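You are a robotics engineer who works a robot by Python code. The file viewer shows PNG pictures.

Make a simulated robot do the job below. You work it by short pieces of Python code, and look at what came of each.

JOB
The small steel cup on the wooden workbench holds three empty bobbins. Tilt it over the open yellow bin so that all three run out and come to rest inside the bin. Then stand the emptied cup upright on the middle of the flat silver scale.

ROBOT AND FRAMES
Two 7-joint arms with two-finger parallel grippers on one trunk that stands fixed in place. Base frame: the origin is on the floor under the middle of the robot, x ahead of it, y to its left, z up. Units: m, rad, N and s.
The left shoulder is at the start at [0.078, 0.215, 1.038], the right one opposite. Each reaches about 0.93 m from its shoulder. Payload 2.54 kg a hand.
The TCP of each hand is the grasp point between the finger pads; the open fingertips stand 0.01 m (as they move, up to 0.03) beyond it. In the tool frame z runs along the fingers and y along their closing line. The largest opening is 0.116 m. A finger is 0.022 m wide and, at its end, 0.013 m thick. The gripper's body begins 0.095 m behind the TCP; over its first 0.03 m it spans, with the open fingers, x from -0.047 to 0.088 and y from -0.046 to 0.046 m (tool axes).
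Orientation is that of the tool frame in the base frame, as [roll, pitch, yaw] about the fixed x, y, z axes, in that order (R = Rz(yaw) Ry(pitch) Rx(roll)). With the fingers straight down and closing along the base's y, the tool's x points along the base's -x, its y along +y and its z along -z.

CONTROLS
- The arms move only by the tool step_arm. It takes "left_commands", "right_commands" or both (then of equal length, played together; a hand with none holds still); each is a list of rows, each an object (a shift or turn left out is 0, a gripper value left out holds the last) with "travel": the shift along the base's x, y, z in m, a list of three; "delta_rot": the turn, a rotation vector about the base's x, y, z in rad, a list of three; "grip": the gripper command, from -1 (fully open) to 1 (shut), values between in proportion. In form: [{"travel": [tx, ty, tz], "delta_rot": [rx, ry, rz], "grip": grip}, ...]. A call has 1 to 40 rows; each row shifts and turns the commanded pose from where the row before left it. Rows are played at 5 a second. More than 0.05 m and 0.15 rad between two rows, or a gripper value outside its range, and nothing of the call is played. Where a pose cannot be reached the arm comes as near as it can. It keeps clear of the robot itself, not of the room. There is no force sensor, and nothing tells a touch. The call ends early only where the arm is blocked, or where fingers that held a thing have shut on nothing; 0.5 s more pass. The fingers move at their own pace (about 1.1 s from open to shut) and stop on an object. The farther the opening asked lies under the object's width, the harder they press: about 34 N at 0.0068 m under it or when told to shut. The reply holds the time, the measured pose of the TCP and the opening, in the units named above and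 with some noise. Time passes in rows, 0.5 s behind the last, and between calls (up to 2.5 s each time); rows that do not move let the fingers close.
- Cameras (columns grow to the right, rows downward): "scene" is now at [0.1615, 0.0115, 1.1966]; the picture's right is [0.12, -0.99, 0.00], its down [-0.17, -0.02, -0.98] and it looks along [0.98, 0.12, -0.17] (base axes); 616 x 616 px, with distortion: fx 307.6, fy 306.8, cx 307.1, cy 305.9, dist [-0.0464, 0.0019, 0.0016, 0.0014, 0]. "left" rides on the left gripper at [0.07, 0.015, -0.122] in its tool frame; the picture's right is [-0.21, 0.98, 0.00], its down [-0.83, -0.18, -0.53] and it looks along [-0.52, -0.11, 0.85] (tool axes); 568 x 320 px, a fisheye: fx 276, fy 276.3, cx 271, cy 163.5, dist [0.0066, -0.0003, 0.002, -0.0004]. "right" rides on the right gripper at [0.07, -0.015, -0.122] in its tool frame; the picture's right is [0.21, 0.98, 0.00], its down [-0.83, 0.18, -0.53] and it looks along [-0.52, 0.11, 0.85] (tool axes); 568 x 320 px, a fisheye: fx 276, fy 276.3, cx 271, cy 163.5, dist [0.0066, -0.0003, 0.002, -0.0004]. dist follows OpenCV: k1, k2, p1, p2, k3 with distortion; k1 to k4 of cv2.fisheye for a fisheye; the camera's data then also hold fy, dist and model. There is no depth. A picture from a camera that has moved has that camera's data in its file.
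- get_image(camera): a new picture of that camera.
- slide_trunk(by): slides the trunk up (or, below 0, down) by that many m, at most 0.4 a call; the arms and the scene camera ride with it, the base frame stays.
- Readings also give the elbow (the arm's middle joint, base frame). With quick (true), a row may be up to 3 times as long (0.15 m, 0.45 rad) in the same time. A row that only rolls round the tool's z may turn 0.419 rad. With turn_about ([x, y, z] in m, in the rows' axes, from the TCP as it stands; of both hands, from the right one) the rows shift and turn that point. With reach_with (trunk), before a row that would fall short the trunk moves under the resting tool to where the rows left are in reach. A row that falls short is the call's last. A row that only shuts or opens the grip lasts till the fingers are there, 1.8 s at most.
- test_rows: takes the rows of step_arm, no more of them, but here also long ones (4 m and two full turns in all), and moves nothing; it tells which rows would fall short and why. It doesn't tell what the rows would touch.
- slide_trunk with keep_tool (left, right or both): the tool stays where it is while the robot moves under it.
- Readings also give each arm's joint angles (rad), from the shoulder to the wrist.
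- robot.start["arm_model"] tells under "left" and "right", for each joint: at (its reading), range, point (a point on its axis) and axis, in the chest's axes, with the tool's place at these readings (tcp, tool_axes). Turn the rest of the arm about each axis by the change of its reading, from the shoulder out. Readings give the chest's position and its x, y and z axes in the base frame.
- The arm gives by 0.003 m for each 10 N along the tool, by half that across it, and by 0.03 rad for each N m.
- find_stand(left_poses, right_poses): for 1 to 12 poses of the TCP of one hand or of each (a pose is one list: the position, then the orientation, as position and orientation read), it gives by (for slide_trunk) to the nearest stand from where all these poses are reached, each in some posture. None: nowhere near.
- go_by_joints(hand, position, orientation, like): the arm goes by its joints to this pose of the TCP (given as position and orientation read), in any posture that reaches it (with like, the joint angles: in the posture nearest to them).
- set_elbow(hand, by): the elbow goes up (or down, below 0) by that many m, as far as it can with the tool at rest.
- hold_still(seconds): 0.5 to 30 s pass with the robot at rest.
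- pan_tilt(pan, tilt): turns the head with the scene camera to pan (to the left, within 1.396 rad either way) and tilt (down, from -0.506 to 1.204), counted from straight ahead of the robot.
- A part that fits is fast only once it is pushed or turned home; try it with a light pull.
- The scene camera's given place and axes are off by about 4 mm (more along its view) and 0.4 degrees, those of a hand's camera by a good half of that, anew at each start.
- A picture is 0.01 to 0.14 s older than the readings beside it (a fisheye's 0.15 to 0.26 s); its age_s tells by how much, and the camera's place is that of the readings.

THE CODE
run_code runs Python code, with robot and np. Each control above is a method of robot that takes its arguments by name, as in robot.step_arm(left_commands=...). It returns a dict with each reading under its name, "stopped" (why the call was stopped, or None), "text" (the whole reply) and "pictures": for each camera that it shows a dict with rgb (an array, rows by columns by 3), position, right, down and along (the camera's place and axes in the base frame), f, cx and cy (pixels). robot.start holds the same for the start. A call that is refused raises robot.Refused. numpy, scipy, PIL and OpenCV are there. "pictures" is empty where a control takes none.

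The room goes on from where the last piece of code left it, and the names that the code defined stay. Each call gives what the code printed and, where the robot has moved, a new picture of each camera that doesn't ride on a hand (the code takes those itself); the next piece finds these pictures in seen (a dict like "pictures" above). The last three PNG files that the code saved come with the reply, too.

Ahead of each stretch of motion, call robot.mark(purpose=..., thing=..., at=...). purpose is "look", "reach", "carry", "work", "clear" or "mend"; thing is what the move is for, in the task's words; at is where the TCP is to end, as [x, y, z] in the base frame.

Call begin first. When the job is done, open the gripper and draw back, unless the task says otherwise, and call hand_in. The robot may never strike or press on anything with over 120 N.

Request:
begin()

```text
The code runs in /workdir/runs/start0.
t: 0.0
left_position: [0.3341, 0.2328, 1.2647]
left_orientation: [-3.14, 0.004, 3.141]
left_opening: 0.116
left_joint angles: [0.038, 2.56, 0.707, 1.518, -0.45, 2.011, -2.538]
left_elbow: [0.0825, 0.3959, 1.3364]
right_position: [0.3257, -0.0671, 1.2659]
right_orientation: [-3.141, -0.001, -3.138]
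right_opening: 0.1161
right_joint angles: [2.759, 0.426, -1.735, 1.438, -0.496, 2.011, -1.962]
right_elbow: [0.2016, -0.3422, 1.3398]
trunk travel left (down, up): [-0.275, 0.014]
chest position: [0.047, 0.0007, 1.0368]
chest axes: [[1.0, 0.0004, 0.0], [-0.0004, 1.0, 0.0], [0.0, 0.0, 1.0]]
head pan, tilt: [0.122, 0.176]
at 0 s; pictures: scene
```

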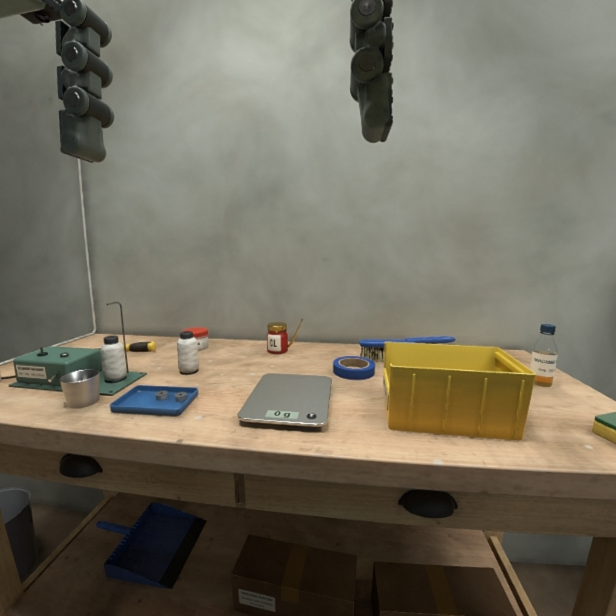

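```python
import cv2, json
from PIL import Image
print(robot.start.keys())
print(robot.start['arm_model'])
print(robot.start['text'])
def save(p,name,scale=1,crop=None):
    im=Image.fromarray(np.asarray(p['rgb']).astype(np.uint8))
    if crop: im=im.crop(crop)
    im=im.resize((int(im.width*scale),int(im.height*scale)),Image.LANCZOS); im.save(name)
P0={}
for c in ['scene','left','right']:
    r=robot.get_image(camera=c); P0[c]=r['pictures'][c]
    print({k:v for k,v in P0[c].items() if k!='rgb'})
save(P0['scene'],'s.png',2.5,(0,280,616,520)); save(P0['left'],'l.png',2); save(P0['right'],'r.png',2)
```

```text
dict_keys(['stopped', 'text', 't', 'left_position', 'left_orientation', 'left_opening', 'left_joint angles', 'left_elbow', 'right_position', 'right_orientation', 'right_opening', 'right_joint angles', 'right_elbow', 'trunk travel left (down, up)', 'chest position', 'chest axes', 'head pan, tilt', 'pictures', 'arm_model'])
{'left': {'at': [0.03752, 2.56005, 0.70686, 1.51809, -0.45012, 2.00992, -2.53753], 'range': [[-1.15192, 2.96706], [-0.40143, 2.56563], [-2.56563, 2.56563], [0.03491, 2.51327], [-2.86234, 2.86234], [-2.00713, 2.00713], [-3.00197, 3.00197]], 'point': [[0.03, 0.1506, 0.0], [0.03, 0.215, 0.0], [0.0267, 0.2727, 0.0877], [0.0339, 0.3964, 0.3], [0.1135, 0.3522, 0.3629], [0.2854, 0.2336, 0.4619], [0.2856, 0.2335, 0.4069]], 'axis': [[0.0, -1.0, 0.0], [0.9993, 0.0, 0.0376], [0.0314, -0.5493, -0.835], [0.6647, 0.6354, -0.393], [-0.7438, 0.5129, -0.4286], [0.5677, 0.8232, 0.0], [-0.0031, 0.0022, 1.0]], 'slides': [False, False, False, False, False, False, False], 'tcp': [0.2862, 0.2331, 0.227], 'tool_axes': [[-1.0, -0.0004, -0.0031], [-0.0004, 1.0, -0.0022], [0.0031, -0.0022, -1.0]]}, 'right': {'at': [2.75902, 0.42551, -1.73398, 1.43867, -0.49532, 2.00992, -1.96262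], 'range': [[-1.15192, 2.96706], [-0.40143, 2.56563], [-2.56563, 2.56563], [0.03491, 2.51327], [-2.86234, 2.86234], [-2.00713, 2.00713], [-3.00197, 3.00197]], 'point': [[0.03, -0.1506, 0.0], [0.03, -0.215, 0.0], [0.0657, -0.2583, 0.0887], [0.1551, -0.3415, 0.3021], [0.1985, -0.261, 0.3643], [0.2783, -0.0676, 0.4628], [0.2783, -0.0676, 0.4078]], 'axis': [[0.0, -1.0, 0.0], [0.9277, 0.0, -0.3733], [0.34, -0.4127, 0.845], [-0.8904, 0.148, 0.4305], [0.3449, 0.8365, 0.4257], [-0.9246, 0.381, 0.0005], [-0.0002, 0.0007, -1.0]], 'slides': [False, False, False, False, False, False, False], 'tcp': [0.2782, -0.0674, 0.2278], 'tool_axes': [[-1.0, -0.0009, 0.0002], [-0.0009, 1.0, 0.0007], [-0.0002, 0.0007, -1.0]]}}
t: 0.0
left_position: [0.3341, 0.2328, 1.2647]
left_orientation: [-3.14, 0.004, 3.141]
left_opening: 0.116
left_joint angles: [0.038, 2.56, 0.707, 1.518, -0.45, 2.011, -2.538]
left_elbow: [0.0825, 0.3959, 1.3364]
right_position: [0.3257, -0.0671, 1.2659]
right_orientation: [-3.141, -0.001, -3.138]
right_opening: 0.1161
right_joint angles: [2.759, 0.426, -1.735, 1.438, -0.496, 2.011, -1.962]
right_elbow: [0.2016, -0.3422, 1.3398]
trunk travel left (down, up): [-0.275, 0.014]
chest position: [0.047, 0.0007, 1.0368]
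chest axes: [[1.0, 0.0004, 0.0], [-0.0004, 1.0, 0.0], [0.0, 0.0, 1.0]]
head pan, tilt: [0.122, 0.176]
{'position': array([0.1615, 0.0115, 1.1966]), 'right': array([ 0.1224, -0.9925,  0.    ]), 'down': array([-0.1737, -0.0214, -0.9846]), 'along': array([ 0.9772,  0.1205, -0.175 ]), 'f': 307.6, 'cx': 307.1, 'cy': 305.9, 'fy': 306.8, 'dist': array([-0.0464,  0.0019,  0.0016,  0.0014,  0.    ]), 'model': 'radial', 'age_s': 0.032}
{'position': array([0.2648, 0.2494, 1.3854]), 'right': array([ 0.2128,  0.9771, -0.002 ]), 'down': array([ 0.8247, -0.1785,  0.5366]), 'along': array([ 0.5239, -0.1158, -0.8439]), 'f': 276.0, 'cx': 271.0, 'cy': 163.5, 'fy': 276.3, 'dist': array([ 0.0066, -0.0003,  0.002 , -0.0004]), 'model': 'fisheye', 'age_s': 0.175}
{'position': array([ 0.2567, -0.0818,  1.387 ]), 'right': array([-0.2143,  0.9768,  0.002 ]), 'down': array([0.8256, 0.18  , 0.5347]), 'along': array([ 0.5219,  0.1162, -0.8451]), 'f': 276.0, 'cx': 271.0, 'cy': 163.5, 'fy': 276.3, 'dist': array([ 0.0066, -0.0003,  0.002 , -0.0004]), 'model': 'fisheye', 'age_s': 0.229}
at 0 s; pictures: s.png, l.png, r.png
```

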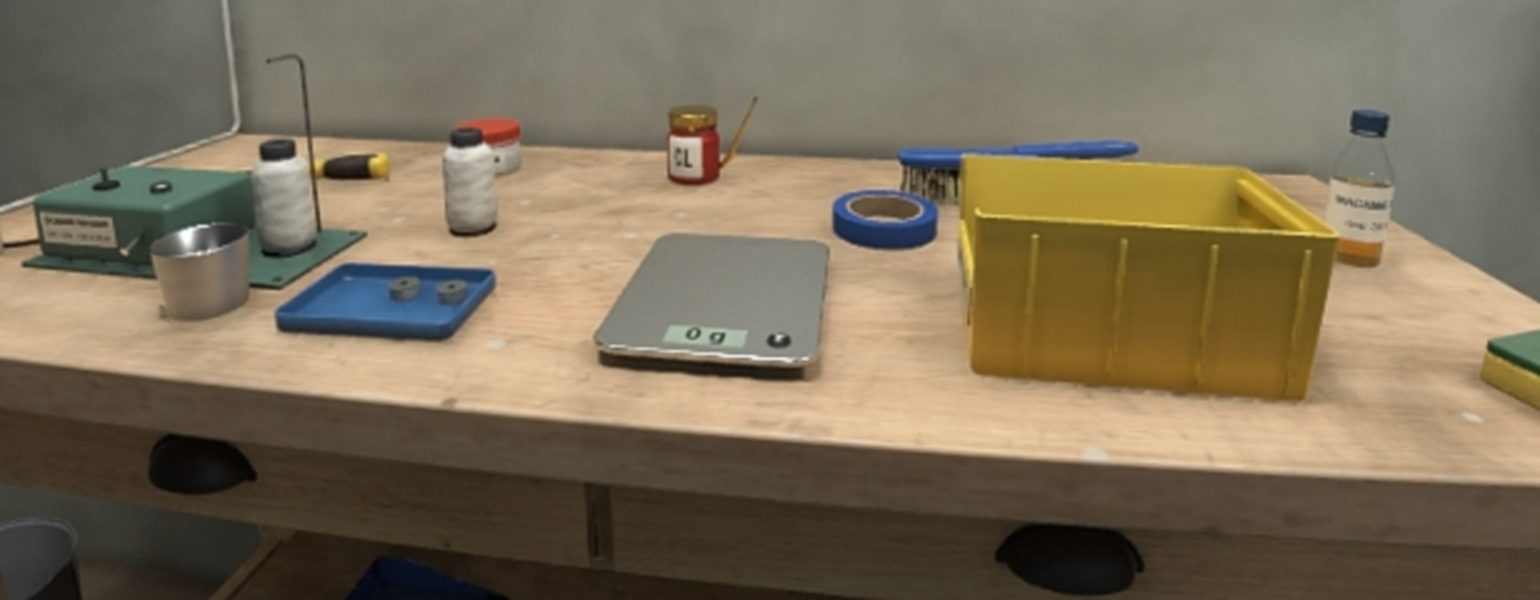

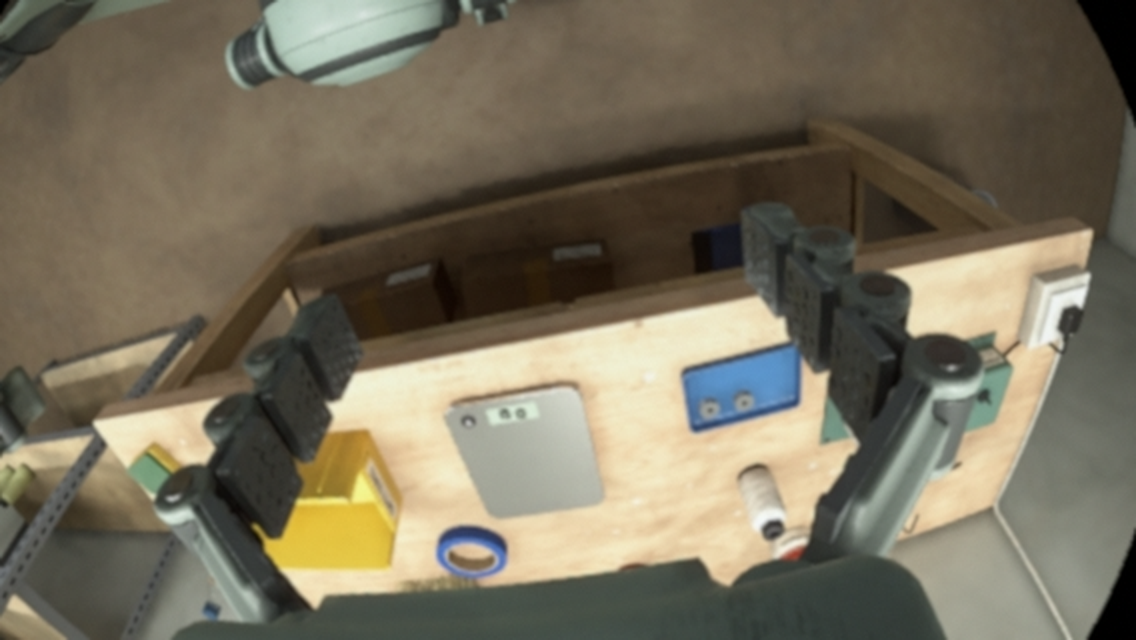

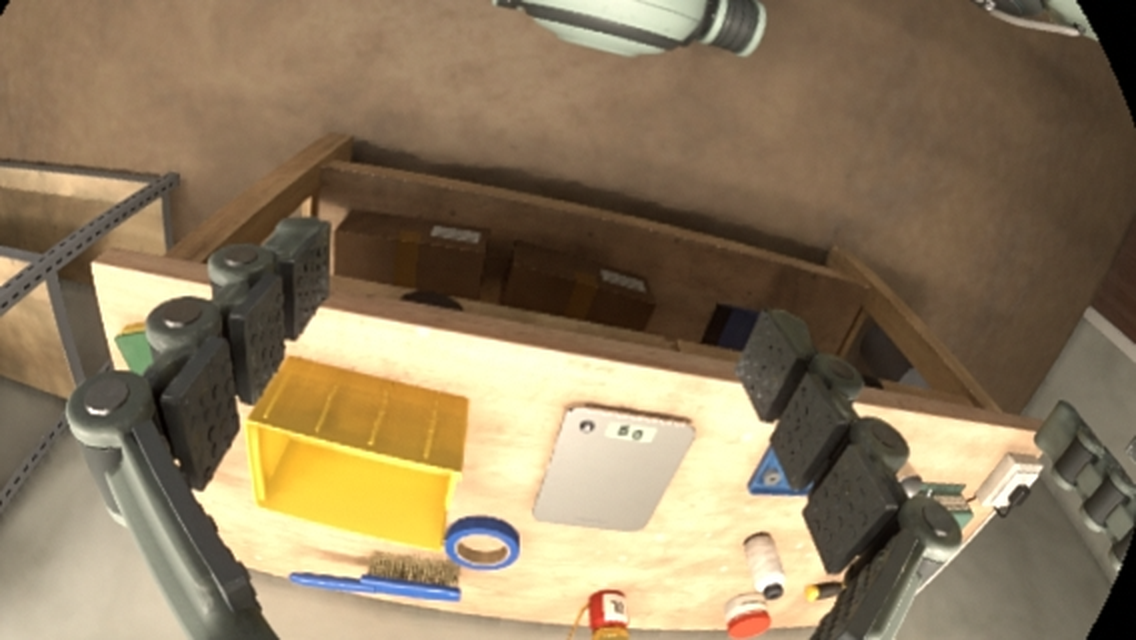

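```python
from scipy.spatial.transform import Rotation as Rot
from PIL import ImageDraw
def Kof(p): return np.array([[p['f'],0,p['cx']],[0,p['fy'],p['cy']],[0,0,1.]])
def Rof(p): return np.array([p['right'],p['down'],p['along']]).T
def ray(p,uv):
    pt=np.array(uv,float).reshape(1,1,2)
    if p['model']=='fisheye': n=cv2.fisheye.undistortPoints(pt,Kof(p),np.array(p['dist'],float)).ravel()
    else: n=cv2.undistortPoints(pt,Kof(p),np.array(p['dist'],float)).ravel()
    d=Rof(p)@np.array([n[0],n[1],1]); return np.array(p['position']),d/np.linalg.norm(d)
def proj(p,X):
    X=np.atleast_2d(np.array(X,float)); c=(X-p['position'])@Rof(p)
    if p['model']=='fisheye': uv,_=cv2.fisheye.projectPoints(c.reshape(-1,1,3),np.zeros(3),np.zeros(3),Kof(p),np.array(p['dist'],float))
    else: uv,_=cv2.projectPoints(c.reshape(-1,1,3),np.zeros(3),np.zeros(3),Kof(p),np.array(p['dist'],float))
    return uv.reshape(-1,2)
def tri(*obs):
    A=np.zeros((3,3));b=np.zeros(3)
    for p,uv in obs:
        o,d=ray(p,uv);M=np.eye(3)-np.outer(d,d);A+=M;b+=M@o
    X=np.linalg.solve(A,b)
    return X.round(4),[ (proj(p,X)[0]-uv).round(1) for p,uv in obs]
def onz(p,uv,z):
    o,d=ray(p,uv); return (o+d*(z-o[2])/d[2]).round(4)
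def zoom(p,name,crop,s,pts=None,grid=10):
    im=Image.fromarray(np.asarray(p['rgb']).astype(np.uint8)).crop(crop)
    im=im.resize((im.width*s,im.height*s),Image.BICUBIC); d=ImageDraw.Draw(im)
    for u in range((crop[0]//grid+1)*grid,crop[2],grid):
        x=(u-crop[0]+.5)*s; d.line([x,0,x,6],fill='red'); d.text((x-8,8),str(u),fill='red')
    for v in range((crop[1]//grid+1)*grid,crop[3],grid):
        y=(v-crop[1]+.5)*s; d.line([0,y,6,y],fill='red'); d.text((8,y-5),str(v),fill='red')
    if pts is not None:
        for u,v in proj(p,pts):
            x=(u-crop[0]+.5)*s;y=(v-crop[1]+.5)*s; d.ellipse([x-1.5,y-1.5,x+1.5,y+1.5],fill='magenta')
    im.save(name)
S,L,R_=P0['scene'],P0['left'],P0['right']
print('button',tri((S,(311.3,415.8)),(L,(234,210)),(R_,(293,213))))
print('bobbin',tri((S,(180.5,394)),(L,(354.5,205)),(R_,(386,239.5))))
print('bobbin2',tri((S,(161.5,392.5)),(L,(371.5,200.5))))
print('bin fl bottom',tri((S,(389,428.5)),(L,(184.5,215)),(R_,(233.5,199))))
print('bin fr bottom',tri((S,(522,438.5)),(R_,(144.5,178))))
print('bin fl top',tri((S,(390,364.5)),(L,(174.5,249.5)),(R_,(230,235.5))))
print('bin fr top',tri((S,(535,374.5)),(R_,(123.5,210))))
print('bin bl top',tri((S,(385,342)),(L,(195,283.5)),(R_,(221,274))))
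print('bin br top',tri((S,(498,346.5)),(R_,(128.5,252))))
zoom(S,'a.png',(0,290,210,430),6)
zoom(S,'b.png',(220,320,560,450),4)
zoom(R_,'c.png',(100,150,400,320),5)
```

```text
button (array([0.682 , 0.0673, 0.8963]), [array([ 0.3, -0.1]), array([0.3, 1.1]), array([ 0.3, -1.2])])
bobbin (array([0.732 , 0.3552, 0.897 ]), [array([ 0.2, -0.3]), array([0.4, 1.5]), array([ 0.2, -1.6])])
bobbin2 (array([0.7221, 0.3956, 0.9003]), [array([-0.9,  0.6]), array([-0.4,  0.7])])
bin fl bottom (array([ 0.6919, -0.077 ,  0.8737]), [array([0.8, 0.3]), array([0.1, 0.3]), array([ 0.5, -0.1])])
bin fr bottom (array([ 0.6793, -0.3042,  0.8758]), [array([0.2, 0.1]), array([0.1, 0.1])])
bin fl top (array([ 0.6881, -0.0713,  0.998 ]), [array([0.5, 1.4]), array([-0.6,  0.7]), array([1. , 0.5])])
bin fr top (array([ 0.6789, -0.3089,  0.9958]), [array([-0., -0.]), array([-0., -0.])])
bin bl top (array([ 0.8294, -0.0789,  0.9991]), [array([-0.1,  0.3]), array([-0.2,  0.9]), array([ 0.2, -0.7])])
bin br top (array([ 0.8226, -0.3153,  0.9996]), [array([0.4, 0.1]), array([0.3, 0.2])])
at 0 s; pictures: a.png, b.png, c.png
```

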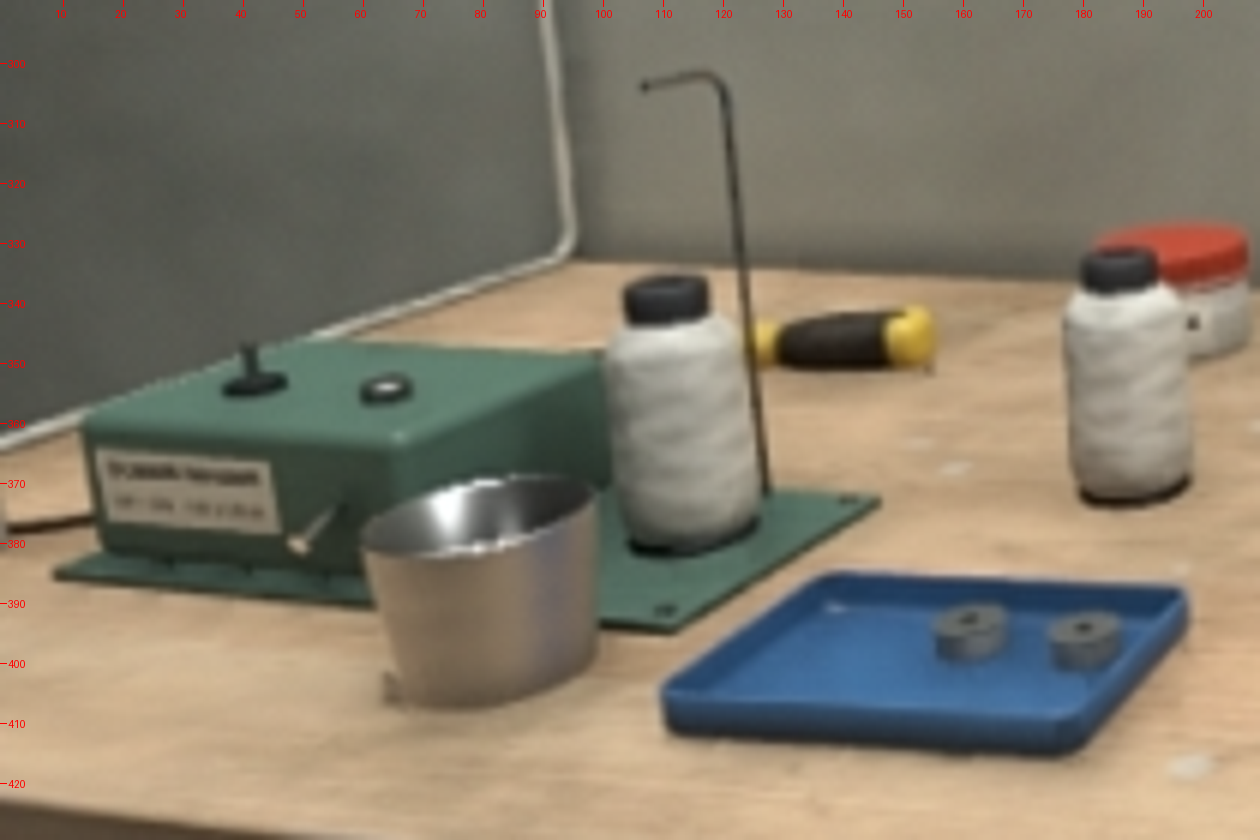

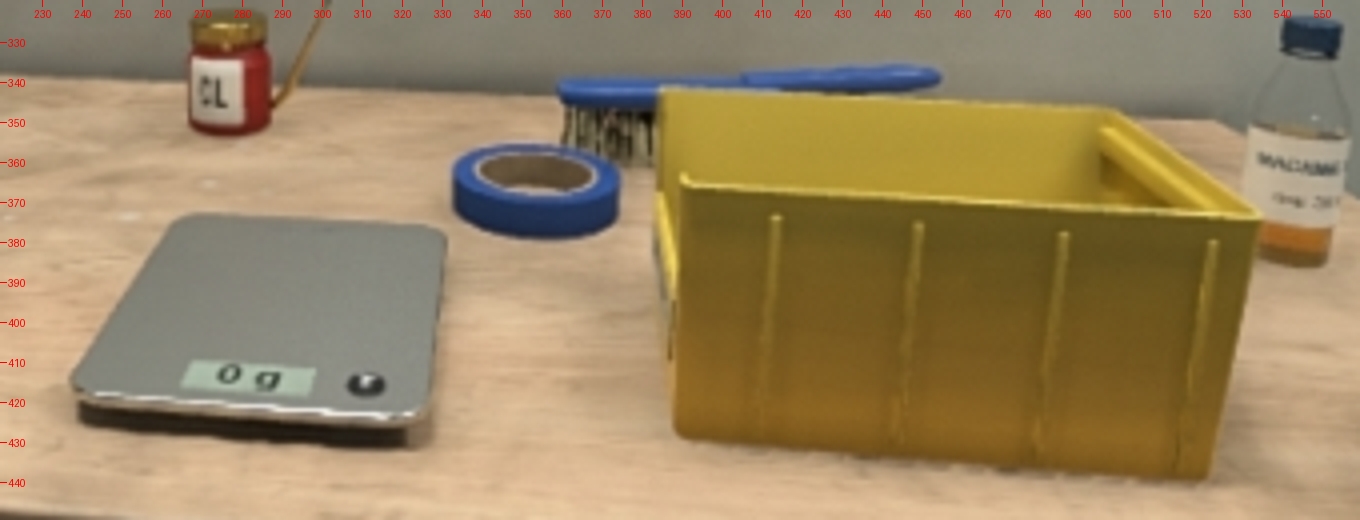

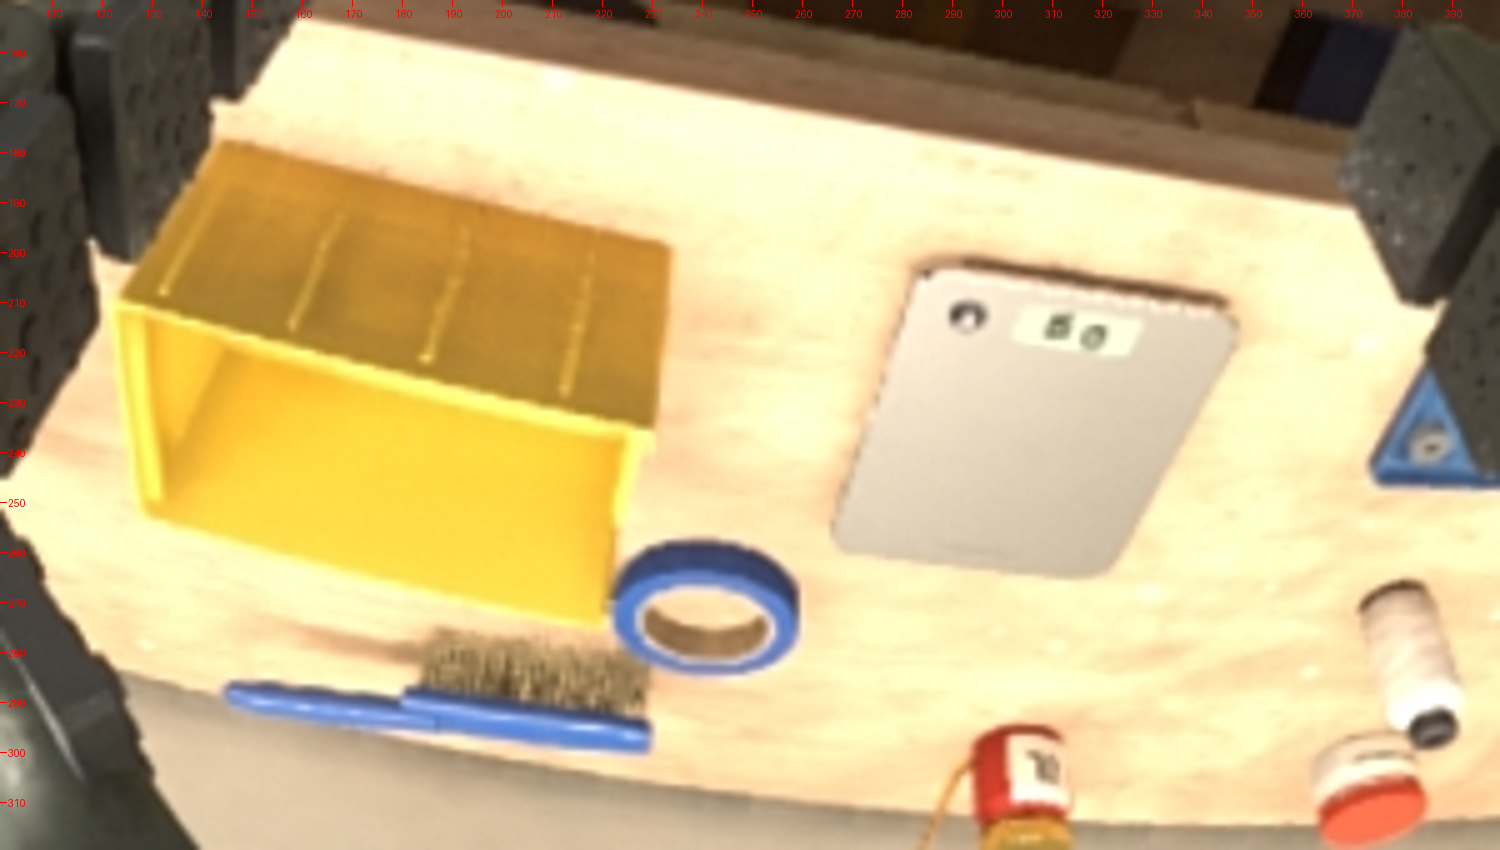

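```python
from scipy.optimize import least_squares
ZT=0.876
def circ(c,r,n=60):
    a=np.linspace(0,2*np.pi,n,endpoint=False); return np.c_[c[0]+r*np.cos(a),c[1]+r*np.sin(a),np.full(n,c[2])]
def cdist(p,c,r,pts):
    q=proj(p,circ(c,r,1440)); return [np.min(np.linalg.norm(q-t,axis=1)) for t in pts]
f=lambda L_:[(x/6-.5,290+y/6-.5) for x,y in L_]
rimS=f([(361,537),(385,554),(430,558),(500,550),(560,528),(598,497),(580,480),(530,473),(460,481),(400,505)])
botS=f([(410,697),(440,707),(480,707),(530,697),(575,677),(595,655)])
res=least_squares(lambda v:cdist(S,[v[0],v[1],v[2]],v[3],rimS)+cdist(S,[v[0],v[1],ZT],v[4],botS),[.67,.53,.935,.035,.028],diff_step=1e-3)
print(res.x,np.round(res.fun,1))
print('scale',[onz(S,uv,0.895) for uv in [(235.5,419),(326,423),(331.5,376),(263,372.5)]])
print('scale R',[onz(R_,uv,0.895) for uv in [(349,211.5),(283,201.5),(264,259.5),(321,265.5)]])
print('scale L',[onz(L,uv,0.895) for uv in [(289,192),(221,203.5),(244,260),(303.5,252)]])
print('tray',[onz(S,uv,ZT+.015) for uv in [(109,405),(178,408.5),(198,387),(136,384.5)]])
print('winder plate',[onz(S,uv,ZT+.003) for uv in [(9,385),(112,394),(146,372)]])
print('winder box',onz(S,(17,381.5),ZT+.003),onz(S,(14,358),ZT+.06),onz(S,(66,362),ZT+.06))
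print('spool',onz(S,(115,378),ZT+.003),onz(S,(188,370),ZT), 'rod',onz(S,(127,372),ZT+.003))
print('edge',[onz(S,uv,ZT) for uv in [(0,423),(300,454),(612,474)]])
zoom(L,'a.png',(320,130,568,290),5,np.r_[circ(res.x[:3],res.x[3]),circ([*res.x[:2],ZT],res.x[4])])
zoom(R_,'b.png',(360,180,568,320),5,np.r_[circ(res.x[:3],res.x[3]),circ([*res.x[:2],ZT],res.x[4])])
```

```text
[0.50684607 0.3613766  1.01160025 0.06639627 0.27312565] [1.5 2.4 5.2 6.7 4.9 0.6 2.6 5.  6.  4.7 2.9 0.3 1.8 2.3 0.7 2.1]
scale [array([0.6545, 0.2044, 0.895 ]), array([0.6625, 0.0394, 0.895 ]), array([0.8752, 0.0392, 0.895 ]), array([0.8757, 0.2119, 0.895 ])]
scale R [array([0.6565, 0.2043, 0.895 ]), array([0.6567, 0.0355, 0.895 ]), array([0.8806, 0.0356, 0.895 ]), array([0.8787, 0.2077, 0.895 ])]
scale L [array([0.6525, 0.2057, 0.895 ]), array([0.6537, 0.0426, 0.895 ]), array([0.8729, 0.0368, 0.895 ]), array([0.8725, 0.2084, 0.895 ])]
tray [array([0.6736, 0.4818, 0.891 ]), array([0.6822, 0.3337, 0.891 ]), array([0.7813, 0.3402, 0.891 ]), array([0.7725, 0.4918, 0.891 ])]
winder plate [array([0.7415, 0.8261, 0.879 ]), array([0.7411, 0.5318, 0.879 ]), array([0.8732, 0.5363, 0.879 ])]
winder box [0.7629 0.8275 0.879 ] [0.7767 0.8419 0.936 ] [0.7733 0.6788 0.936 ]
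spool [0.8242 0.5912 0.879 ] [0.91   0.4343 0.876 ] rod [0.8655 0.5879 0.879 ]
edge [array([0.5971, 0.6652, 0.876 ]), array([0.5974, 0.0769, 0.876 ]), array([ 0.5939, -0.3903,  0.876 ])]
at 0 s; pictures: a.png, b.png
```

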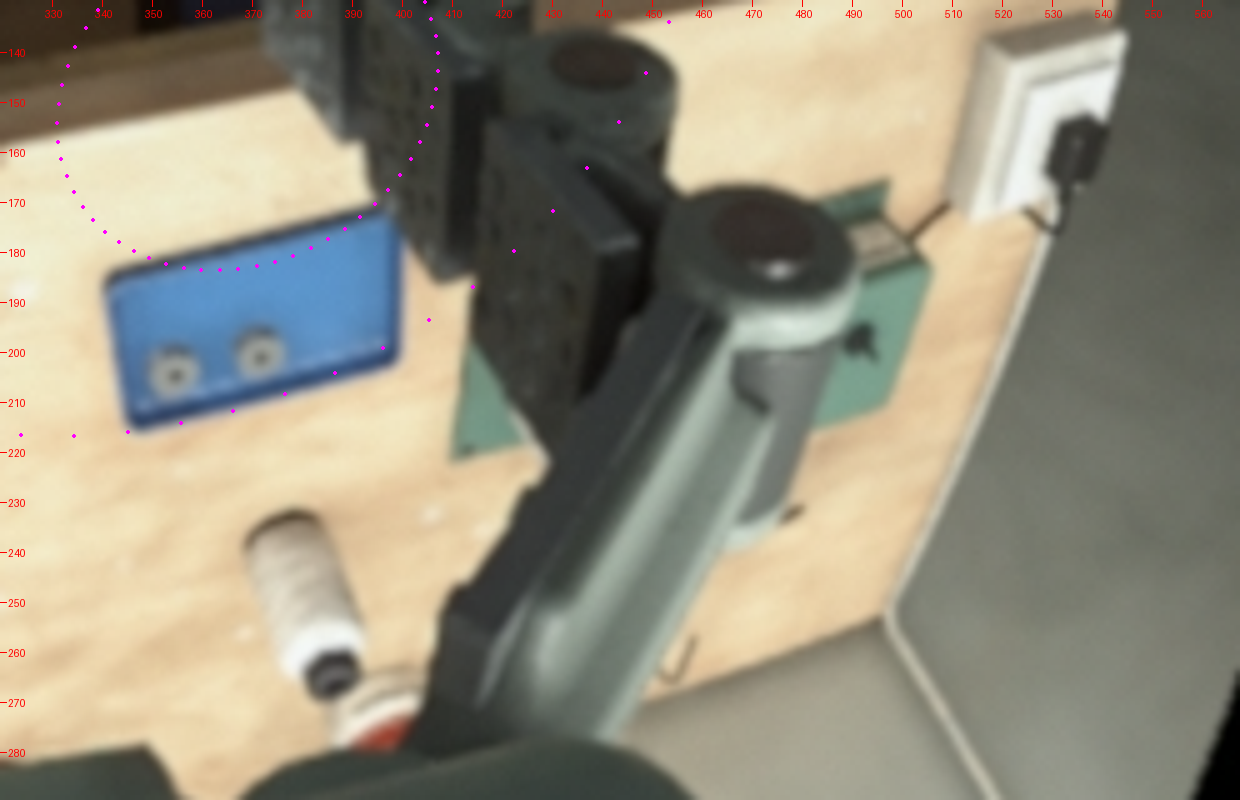

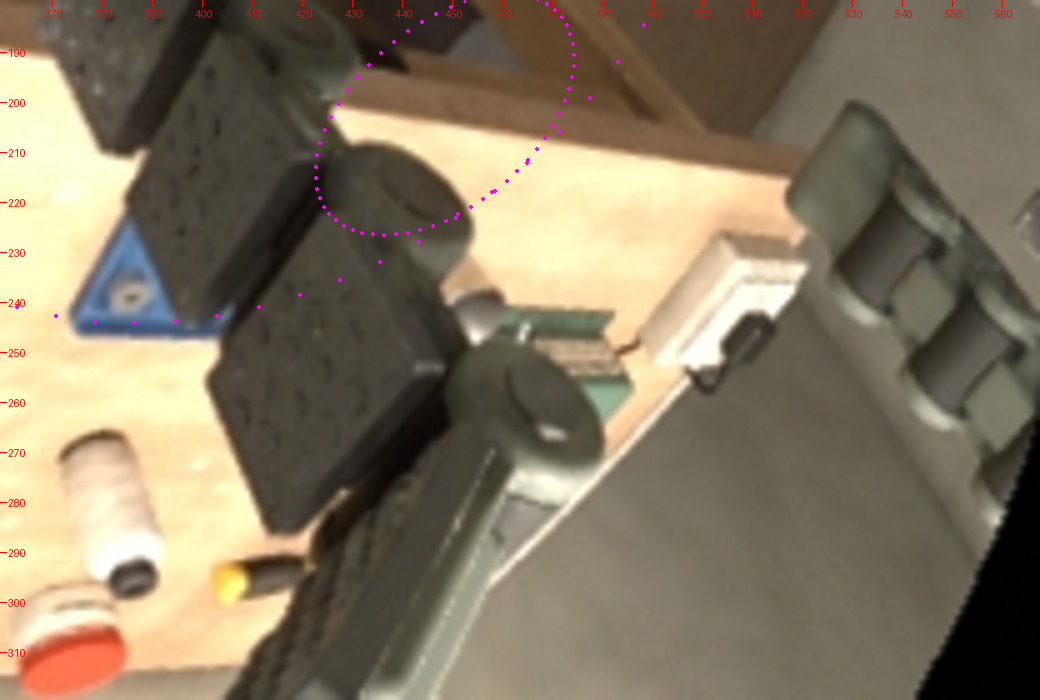

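```python
def onz(p,uv,z):
    o,d=ray(p,uv); return (o+d*(z-o[2])/d[2])
def rres(p,c,r,pts): return [np.linalg.norm(onz(p,t,c[2])[:2]-np.array(c[:2]))-r for t in pts]
res=least_squares(lambda v:rres(S,[v[0],v[1],v[2]],v[3],rimS)+rres(S,[v[0],v[1],ZT],v[4],botS),[.70,.57,.935,.035,.028])
print(res.x,np.round(res.fun*1000,1))
pts=np.r_[circ(res.x[:3],res.x[3]),circ([*res.x[:2],ZT],res.x[4])]
zoom(S,'a.png',(30,330,150,430),10,pts)
zoom(R_,'b.png',(410,210,510,290),10,pts)
```

```text
[0.70476371 0.5730704  0.93721332 0.03887336 0.02895499] [-2.6 -1.9  0.8  3.9  0.6 -2.4 -3.2  1.4  4.7 -1.4  0.9 -1.  -0.4  0.7
  0.3 -0.5]
at 0 s; pictures: a.png, b.png
```

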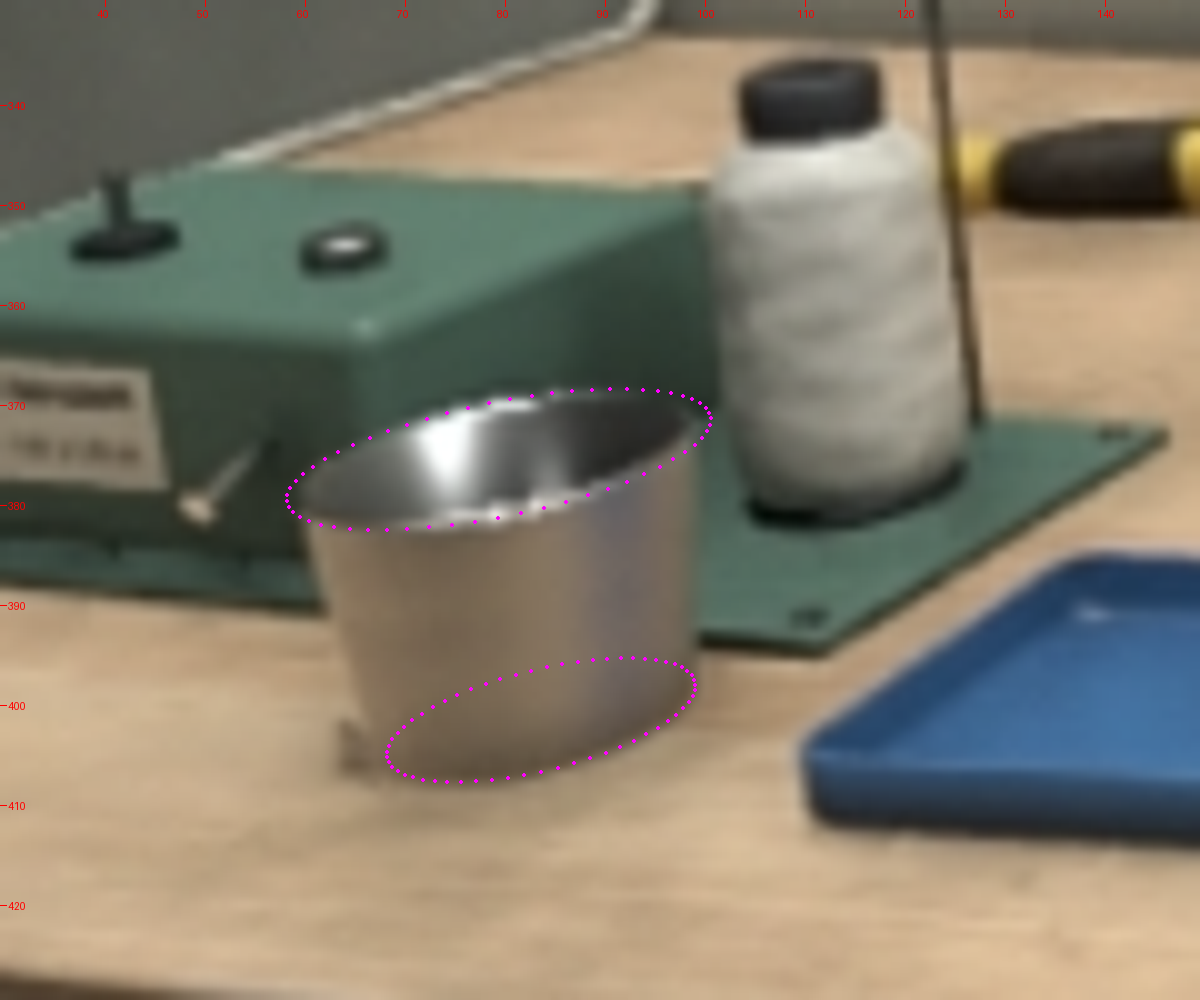

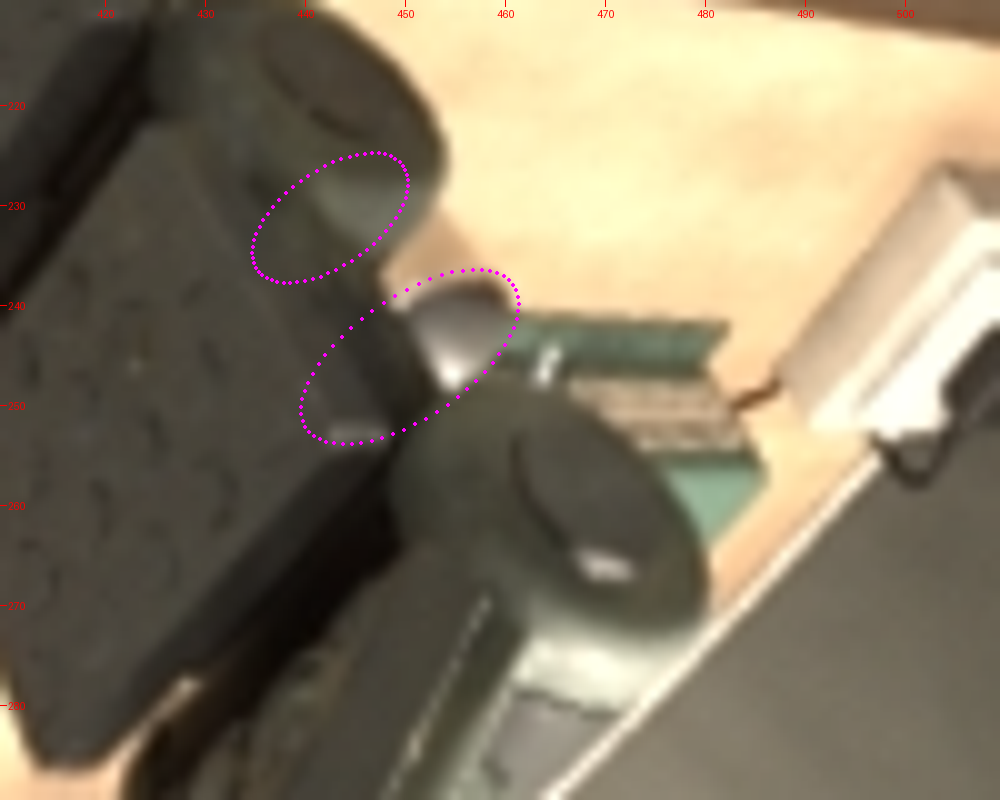

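```python
D=np.radians
B0=np.array([[0,0,1],[0,-1,0],[1,0,0.]]).T  # tool x up, z ahead
def ori(h,p,r): return Rot.from_euler('z',D(h))*Rot.from_euler('y',D(p))*Rot.from_matrix(B0)*Rot.from_euler('z',D(r))
print(ori(0,90,180).as_matrix().round(2))
AM=robot.start['arm_model']['left']; CH=np.array(robot.start['chest position'])
def fk(q):
    R=np.eye(3);t=np.zeros(3);P=[];A=[]
    for i in range(7):
        a=np.array(AM['axis'][i]);a=a/np.linalg.norm(a);p=np.array(AM['point'][i])
        P.append(R@p+t+CH);A.append(R@a)
        Ri=Rot.from_rotvec(a*(q[i]-AM['at'][i])).as_matrix()
        t=t+R@(p-Ri@p);R=R@Ri
    return R@np.array(AM['tcp'])+t+CH,R@np.array(AM['tool_axes']).T,np.array(P),np.array(A)
lo,hi=np.array(AM['range']).T
def ik(q,p,Rd):
    q=np.array(q,float)
    for it in range(40):
        x,R,P,A=fk(q);e=np.r_[p-x,Rot.from_matrix(Rd.as_matrix()@R.T).as_rotvec()]
        J=np.r_[np.cross(A,x-P).T,A.T]
        q=np.clip(q+J.T@np.linalg.solve(J@J.T+1e-4*np.eye(6),e),lo,hi)
    return q,np.linalg.norm(e)
def mkrows(p0,R0,poses,grip=None):
    rows=[]
    for i,(p,R) in enumerate(poses):
        r={'travel':(np.array(p)-p0).tolist(),'delta_rot':(R*R0.inv()).as_rotvec().tolist()}
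        if grip is not None: r['grip']=grip
        rows.append(r);p0=np.array(p);R0=R
    return rows
def lim(rows): return max(np.linalg.norm(r['travel']) for r in rows),max(np.linalg.norm(r['delta_rot']) for r in rows)
def ease(n,a=.2):
    t=(np.arange(n)+.5)/n; v=np.minimum(1,np.minimum(t,1-t)/a); return np.cumsum(v)/v.sum()
CUP=np.array([.705,.573,.913])
p0=np.array(robot.start['left_position']);R0=Rot.from_euler('xyz',robot.start['left_orientation'])
Rg=ori(18,28,0); pre=CUP-Rg.apply([0,0,.10])+[0,0,.01]
print(pre)
path1=[(p0+(pre-p0)*s,ori(18*s,90-62*s,180-180*s)) for s in ease(30)]
rows=mkrows(p0,R0,path1);print(lim(rows))
print(robot.test_rows(left_commands=rows)['text'])
def seg(a,b,n): 
    a=np.array(a,float);b=np.array(b,float)
    return [((a+(b-a)*s)[:3],ori(*(a+(b-a)*s)[3:])) for s in np.arange(1,n+1)/n]
K=[[*pre,18,28,0],[*CUP,18,28,0],[.69,.55,1.03,15,28,0],[.75,-.14,1.07,-20,28,0],[.755,-.17,1.05,-20,22,145],[.75,-.10,1.08,-20,28,0],[.766,.122,.94,-10,28,0]]
allp=list(path1)
for a,b in zip(K[:-1],K[1:]): allp+=seg(a,b,10)
q=np.array(robot.start['left_joint angles'])
for i,(p,R) in enumerate(allp):
    q,e=ik(q,p,R)
    if i%5==4: print(i,q.round(2),round(e,4),fk(q)[2][3].round(2))
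print(robot.test_rows(left_commands=mkrows(p0,R0,allp[4::5]))['text'])
```

```text
[[-1. -0.  0.]
 [-0.  1.  0.]
 [-0. -0. -1.]]
[0.62102669 0.54571542 0.96994716]
(np.float64(0.021534945190752375), np.float64(0.1507338278281003))
every row is in reach
4 [ 0.1   2.53  0.59  1.6  -0.53  1.87 -2.33] 0.0 [0.07 0.41 1.33]
9 [ 0.22  2.48  0.3   1.78 -0.69  1.5  -1.77] 0.0 [0.03 0.43 1.31]
14 [ 0.27  2.49 -0.01  1.93 -0.84  1.05 -1.15] 0.0 [0.02 0.43 1.31]
19 [ 0.15  2.57 -0.28  1.99 -0.99  0.49 -0.43] 0.0001 [0.05 0.41 1.33]
24 [ 0.04  2.17 -0.23  1.94 -2.01  0.48  0.92] 0.0 [0.09 0.51 1.23]
29 [ 0.    1.9  -0.13  1.88 -2.3   0.6   1.22] 0.0 [0.1  0.55 1.15]
34 [-0.38  1.92  0.15  1.73 -2.36  0.52  1.29] 0.0 [0.14 0.54 1.14]
39 [-0.69  2.01  0.31  1.55 -2.43  0.41  1.42] 0.0 [0.19 0.53 1.15]
44 [-0.47  2.09  0.16  1.59 -2.19  0.38  1.26] 0.0 [0.17 0.52 1.19]
49 [-0.32  2.22  0.03  1.6  -1.88  0.33  1.06] 0.0 [0.16 0.49 1.23]
54 [-0.57  2.57  0.55  1.83 -2.1   0.56  1.55] 0.0 [0.25 0.4  1.28]
59 [-1.15  2.57  1.45  1.52 -2.19  1.01  1.26] 0.455 [0.36 0.39 1.16]
64 [-1.15  2.57  1.42  1.55 -2.3   1.    0.11] 0.484 [0.36 0.39 1.16]
69 [-1.15  2.57  1.39  1.57 -2.41  1.   -1.05] 0.517 [0.36 0.39 1.16]
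74 [-1.15  2.57  1.42  1.55 -2.28  0.98  0.06] 0.4371 [0.36 0.39 1.16]
79 [-1.15  2.57  1.46  1.52 -2.15  0.98  1.18] 0.3629 [0.36 0.39 1.16]
84 [-1.15  2.57  1.28  1.61 -2.25  0.85  1.29] 0.1398 [0.36 0.39 1.16]
89 [-1.15  2.52  1.03  1.69 -2.43  0.71  1.48] 0.0 [0.35 0.41 1.15]
left hand would fall short: row 12, 13, 14, 15, 16, 17, 18 (row 12: joint 1, 2 at its end (1 is at the shoulder); short by 0.205 m and 0.175 rad; another posture of the arm reaches the last pose; with reach_with the robot looks for a place from which the rows are in reach)
at 0 s; pictures: scene
```

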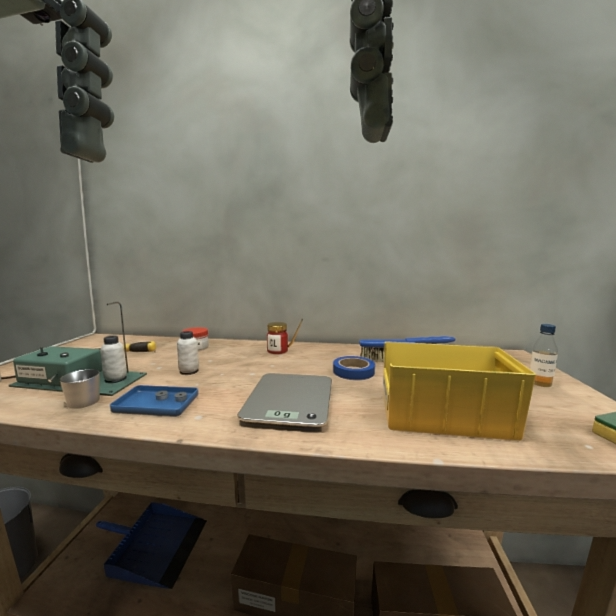

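```python
q0=np.array(robot.start['left_joint angles'])
rng=np.random.default_rng(0)
def sols(p,R,n=150):
    out=[]
    for k in range(n):
        q,e=ik(lo+(hi-lo)*rng.random(7),p,R)
        if e<1e-4 and all(np.abs(q-o).max()>.2 for o in out): out.append(q)
    return out
def sim(q,path):
    Q=[];E=[]
    for p,R in path:
        q,e=ik(q,p,R);Q.append(q);E.append(e)
    return np.array(Q),max(E)
def ik(q,p,Rd):
    q=np.array(q,float)
    for it in range(40):
        x,R,P,A=fk(q);e=np.r_[p-x,Rot.from_matrix(Rd.as_matrix()@R.T).as_rotvec()]
        if np.linalg.norm(e)<5e-5: break
        J=np.r_[np.cross(A,x-P).T,A.T]
        dq=J.T@np.linalg.solve(J@J.T+1e-4*np.eye(6),e); dq*=min(1,.6/np.abs(dq).max())
        q=np.clip(q+dq,lo,hi)
    return q,np.linalg.norm(e)
SS=sols(pre,Rg)
for q in sorted(SS,key=lambda q:q[0]):
    Q,e=sim(q,allp[30:])
    print(q.round(2),'elb',fk(q)[2][3].round(2),'err',round(e,3),'marg',np.minimum(Q-lo,hi-Q).min(0).round(2),'min|j6|',np.abs(Q[:,5]).min().round(2))
```

```text
[-1.15  1.57  1.28  1.88 -2.29  0.86  0.88] elb [0.1  0.57 1.04] err 0.517 marg [0.   0.   1.11 0.66 0.43 0.99 1.53] min|j6| 0.59
[-1.14  1.57  1.27  1.88  0.86 -0.86 -2.26] elb [0.1  0.57 1.04] err 1.037 marg [0.   0.   1.11 0.66 1.77 0.99 0.  ] min|j6| 0.59
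[-0.75  1.57  0.87  1.88  0.86 -0.86 -2.27] elb [0.1  0.57 1.04] err 1.037 marg [0.   0.   1.11 0.66 1.74 0.99 0.  ] min|j6| 0.54
[-0.75  1.57  0.87  1.88 -2.29  0.86  0.88] elb [0.1  0.57 1.04] err 0.517 marg [0.   0.   1.11 0.66 0.43 0.99 1.53] min|j6| 0.54
[-0.51  1.57  0.63  1.88 -2.29  0.86  0.88] elb [0.1  0.57 1.04] err 0.517 marg [0.   0.   1.11 0.66 0.43 0.99 1.53] min|j6| 0.49
[-0.47  1.57  0.6   1.88  0.86 -0.86 -2.27] elb [0.1  0.57 1.04] err 1.037 marg [0.   0.   1.11 0.66 1.69 0.99 0.  ] min|j6| 0.49
[-0.23  2.44 -0.36  1.88  0.1  -0.29 -0.69] elb [0.16 0.45 1.29] err 1.037 marg [0.   0.   1.11 0.66 1.81 0.99 0.  ] min|j6| 0.05
[-0.2   2.37 -0.33  1.88 -2.86  0.3   2.21] elb [0.14 0.46 1.27] err 0.517 marg [0.   0.   1.11 0.66 0.   0.99 0.8 ] min|j6| 0.05
[-0.17  2.3  -0.3   1.88  0.44 -0.33 -1.16] elb [0.13 0.48 1.26] err 1.037 marg [0.   0.   1.11 0.66 1.81 0.99 0.  ] min|j6| 0.06
[-0.15  2.26 -0.28  1.88 -2.61  0.35  1.85] elb [0.13 0.49 1.25] err 0.517 marg [0.   0.   1.11 0.66 0.19 0.99 1.1 ] min|j6| 0.07
[-0.15  1.57  0.27  1.88  0.86 -0.86 -2.27] elb [0.1  0.57 1.04] err 1.037 marg [0.   0.   1.11 0.66 1.63 0.99 0.  ] min|j6| 0.44
[-0.09  2.12 -0.22  1.88  0.72 -0.44 -1.6 ] elb [0.11 0.52 1.21] err 1.037 marg [0.   0.   1.11 0.66 1.81 0.99 0.  ] min|j6| 0.11
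[ 0.01  1.88 -0.12  1.88  0.85 -0.61 -1.95] elb [0.1  0.55 1.14] err 1.037 marg [0.   0.   1.11 0.66 1.6  0.99 0.  ] min|j6| 0.36
[ 0.12  1.52  0.05  1.88  0.85 -0.9  -2.31] elb [0.1  0.57 1.02] err 1.012 marg [0.46 0.02 0.   0.66 1.3  0.51 0.  ] min|j6| 0.2
[ 0.28  1.16  0.16  1.88 -2.4   1.16  0.53] elb [0.13 0.54 0.91] err 0.0 marg [1.22 0.33 1.04 0.66 0.12 0.47 1.64] min|j6| 1.0
[ 0.32  1.07  0.2   1.88  0.7  -1.22 -2.69] elb [0.15 0.52 0.89] err 1.012 marg [0.46 0.02 0.   0.66 1.3  0.46 0.  ] min|j6| 0.2
[ 0.35  1.58 -0.23  1.88 -2.28  0.85  0.88] elb [0.1  0.57 1.04] err 0.0 marg [1.17 0.36 0.98 0.66 0.18 0.51 1.68] min|j6| 0.9
[ 0.42  0.84  0.3   1.88 -2.56  1.37  0.25] elb [0.19 0.48 0.83] err 0.0 marg [1.3  0.25 1.16 0.66 0.   0.41 1.56] min|j6| 1.05
[ 0.45  1.58 -0.33  1.88  0.86 -0.85 -2.26] elb [0.1  0.57 1.04] err 1.012 marg [0.46 0.02 0.   0.66 1.3  0.53 0.  ] min|j6| 0.2
[ 0.47  0.72  0.35  1.88  0.51 -1.44 -3.  ] elb [0.21 0.45 0.82] err 1.012 marg [0.46 0.02 0.   0.66 1.3  0.4  0.  ] min|j6| 0.2
[ 0.59  0.5   0.47  1.88 -2.78  1.54 -0.08] elb [0.26 0.39 0.8 ] err 0.0 marg [1.3  0.25 1.16 0.66 0.   0.35 1.56] min|j6| 1.05
[ 0.63  0.44  0.5   1.88  0.31 -1.57  2.99] elb [0.27 0.37 0.79] err 0.26 marg [1.61 0.   1.61 0.66 2.54 0.3  0.  ] min|j6| 1.21
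[ 0.76  1.57 -0.63  1.88 -2.29  0.85  0.88] elb [0.1  0.57 1.04] err 0.0 marg [1.11 0.41 0.89 0.66 0.25 0.57 1.74] min|j6| 0.81
[ 0.77  0.23  0.65  1.88  0.12 -1.62  2.74] elb [0.32 0.31 0.81] err 0.26 marg [1.61 0.   1.61 0.66 2.54 0.3  0.  ] min|j6| 1.21
[ 0.87  1.57 -0.75  1.88  0.86 -0.85 -2.26] elb [0.1  0.57 1.04] err 1.012 marg [0.46 0.02 0.   0.66 1.3  0.6  0.  ] min|j6| 0.2
[ 0.92  0.06  0.8   1.88 -0.06 -1.63  2.5 ] elb [0.36 0.25 0.84] err 0.26 marg [1.61 0.   1.61 0.66 2.54 0.34 0.  ] min|j6| 1.21
[ 0.97  1.57 -0.84  1.88 -2.29  0.86  0.88] elb [0.1  0.57 1.04] err 0.0 marg [1.06 0.44 0.82 0.66 0.28 0.62 1.78] min|j6| 0.77
[ 1.27  1.57 -1.14  1.88  0.86 -0.86 -2.26] elb [0.1  0.57 1.04] err 1.012 marg [0.46 0.02 0.   0.66 1.3  0.71 0.  ] min|j6| 0.2
[ 1.28 -0.19  1.16  1.88 -0.38 -1.53  2.07] elb [0.41 0.17 0.95] err 0.26 marg [1.55 0.   1.35 0.66 2.34 0.37 0.  ] min|j6| 1.21
[ 1.4  -0.23  1.28  1.88  2.68  1.48 -1.19] elb [0.42 0.16 0.98] err 0.219 marg [1.45 0.   1.23 0.66 0.   0.37 0.66] min|j6| 1.22
[ 1.44  1.57 -1.32  1.88 -2.29  0.86  0.88] elb [0.1  0.57 1.04] err 0.0 marg [0.92 0.41 0.61 0.66 0.36 0.77 1.92] min|j6| 0.69
[ 1.6  -0.27  1.48  1.88 -0.58 -1.38  1.78] elb [0.42 0.14 1.05] err 0.26 marg [1.28 0.   1.02 0.66 2.15 0.37 0.  ] min|j6| 1.14
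[ 1.65  1.57 -1.52  1.88  0.86 -0.86 -2.26] elb [0.1  0.57 1.04] err 1.012 marg [0.46 0.02 0.   0.66 1.3  0.85 0.  ] min|j6| 0.2
[ 1.77  1.57 -1.65  1.88 -2.29  0.86  0.88] elb [0.1  0.57 1.04] err 0.0 marg [0.8  0.35 0.44 0.66 0.4  0.9  1.82] min|j6| 0.65
[ 1.82 -0.26  1.7   1.88  2.45  1.25 -1.55] elb [0.41 0.14 1.12] err 2.438 marg [0.   0.   0.   0.   0.   0.78 0.  ] min|j6| 0.55
[ 1.9  -0.25  1.78  1.88 -0.72 -1.2   1.53] elb [0.4  0.15 1.15] err 2.137 marg [0.   0.   0.   0.   0.   0.68 0.  ] min|j6| 0.01
[ 1.93  1.57 -1.8   1.88  0.86 -0.86 -2.26] elb [0.1  0.57 1.04] err 1.012 marg [0.46 0.02 0.   0.66 1.3  0.97 0.  ] min|j6| 0.2
[ 1.99  1.57 -1.87  1.88 -2.29  0.86  0.88] elb [0.1  0.57 1.04] err 0.0 marg [0.73 0.3  0.32 0.66 0.42 1.   1.71] min|j6| 0.58
[ 2.29 -0.09  2.16  1.88  2.29  0.89 -1.96] elb [0.35 0.2  1.26] err 2.438 marg [0.   0.   0.   0.   0.   1.12 0.  ] min|j6| 0.55
[ 2.31  1.57 -2.19  1.88 -2.29  0.86  0.88] elb [0.1  0.57 1.04] err 0.0 marg [0.61 0.21 0.15 0.66 0.43 1.14 1.56] min|j6| 0.46
[ 2.44  0.03  2.31  1.88 -0.87 -0.74  1.01] elb [0.31 0.24 1.29] err 2.137 marg [0.   0.   0.   0.   0.   0.68 0.  ] min|j6| 0.01
[ 2.61  0.22  2.48  1.88 -0.82 -0.55  0.72] elb [0.26 0.3  1.32] err 2.137 marg [0.   0.   0.   0.   0.   0.68 0.  ] min|j6| 0.01
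[ 2.61  0.22  2.49  1.88  2.32  0.55 -2.43] elb [0.26 0.3  1.32] err 2.438 marg [0.   0.   0.   0.   0.   1.13 0.  ] min|j6| 0.38
[ 2.63  1.57 -2.5   1.88 -2.29  0.86  0.88] elb [0.1  0.57 1.04] err 0.0 marg [0.36 0.13 0.   0.66 0.43 1.19 1.44] min|j6| 0.37
[ 2.69  1.57 -2.57  1.88  0.86 -0.86 -2.27] elb [0.1  0.57 1.04] err 1.012 marg [0.32 0.02 0.   0.66 1.3  1.19 0.  ] min|j6| 0.2
at 0 s; pictures: none, as the robot has not moved
```

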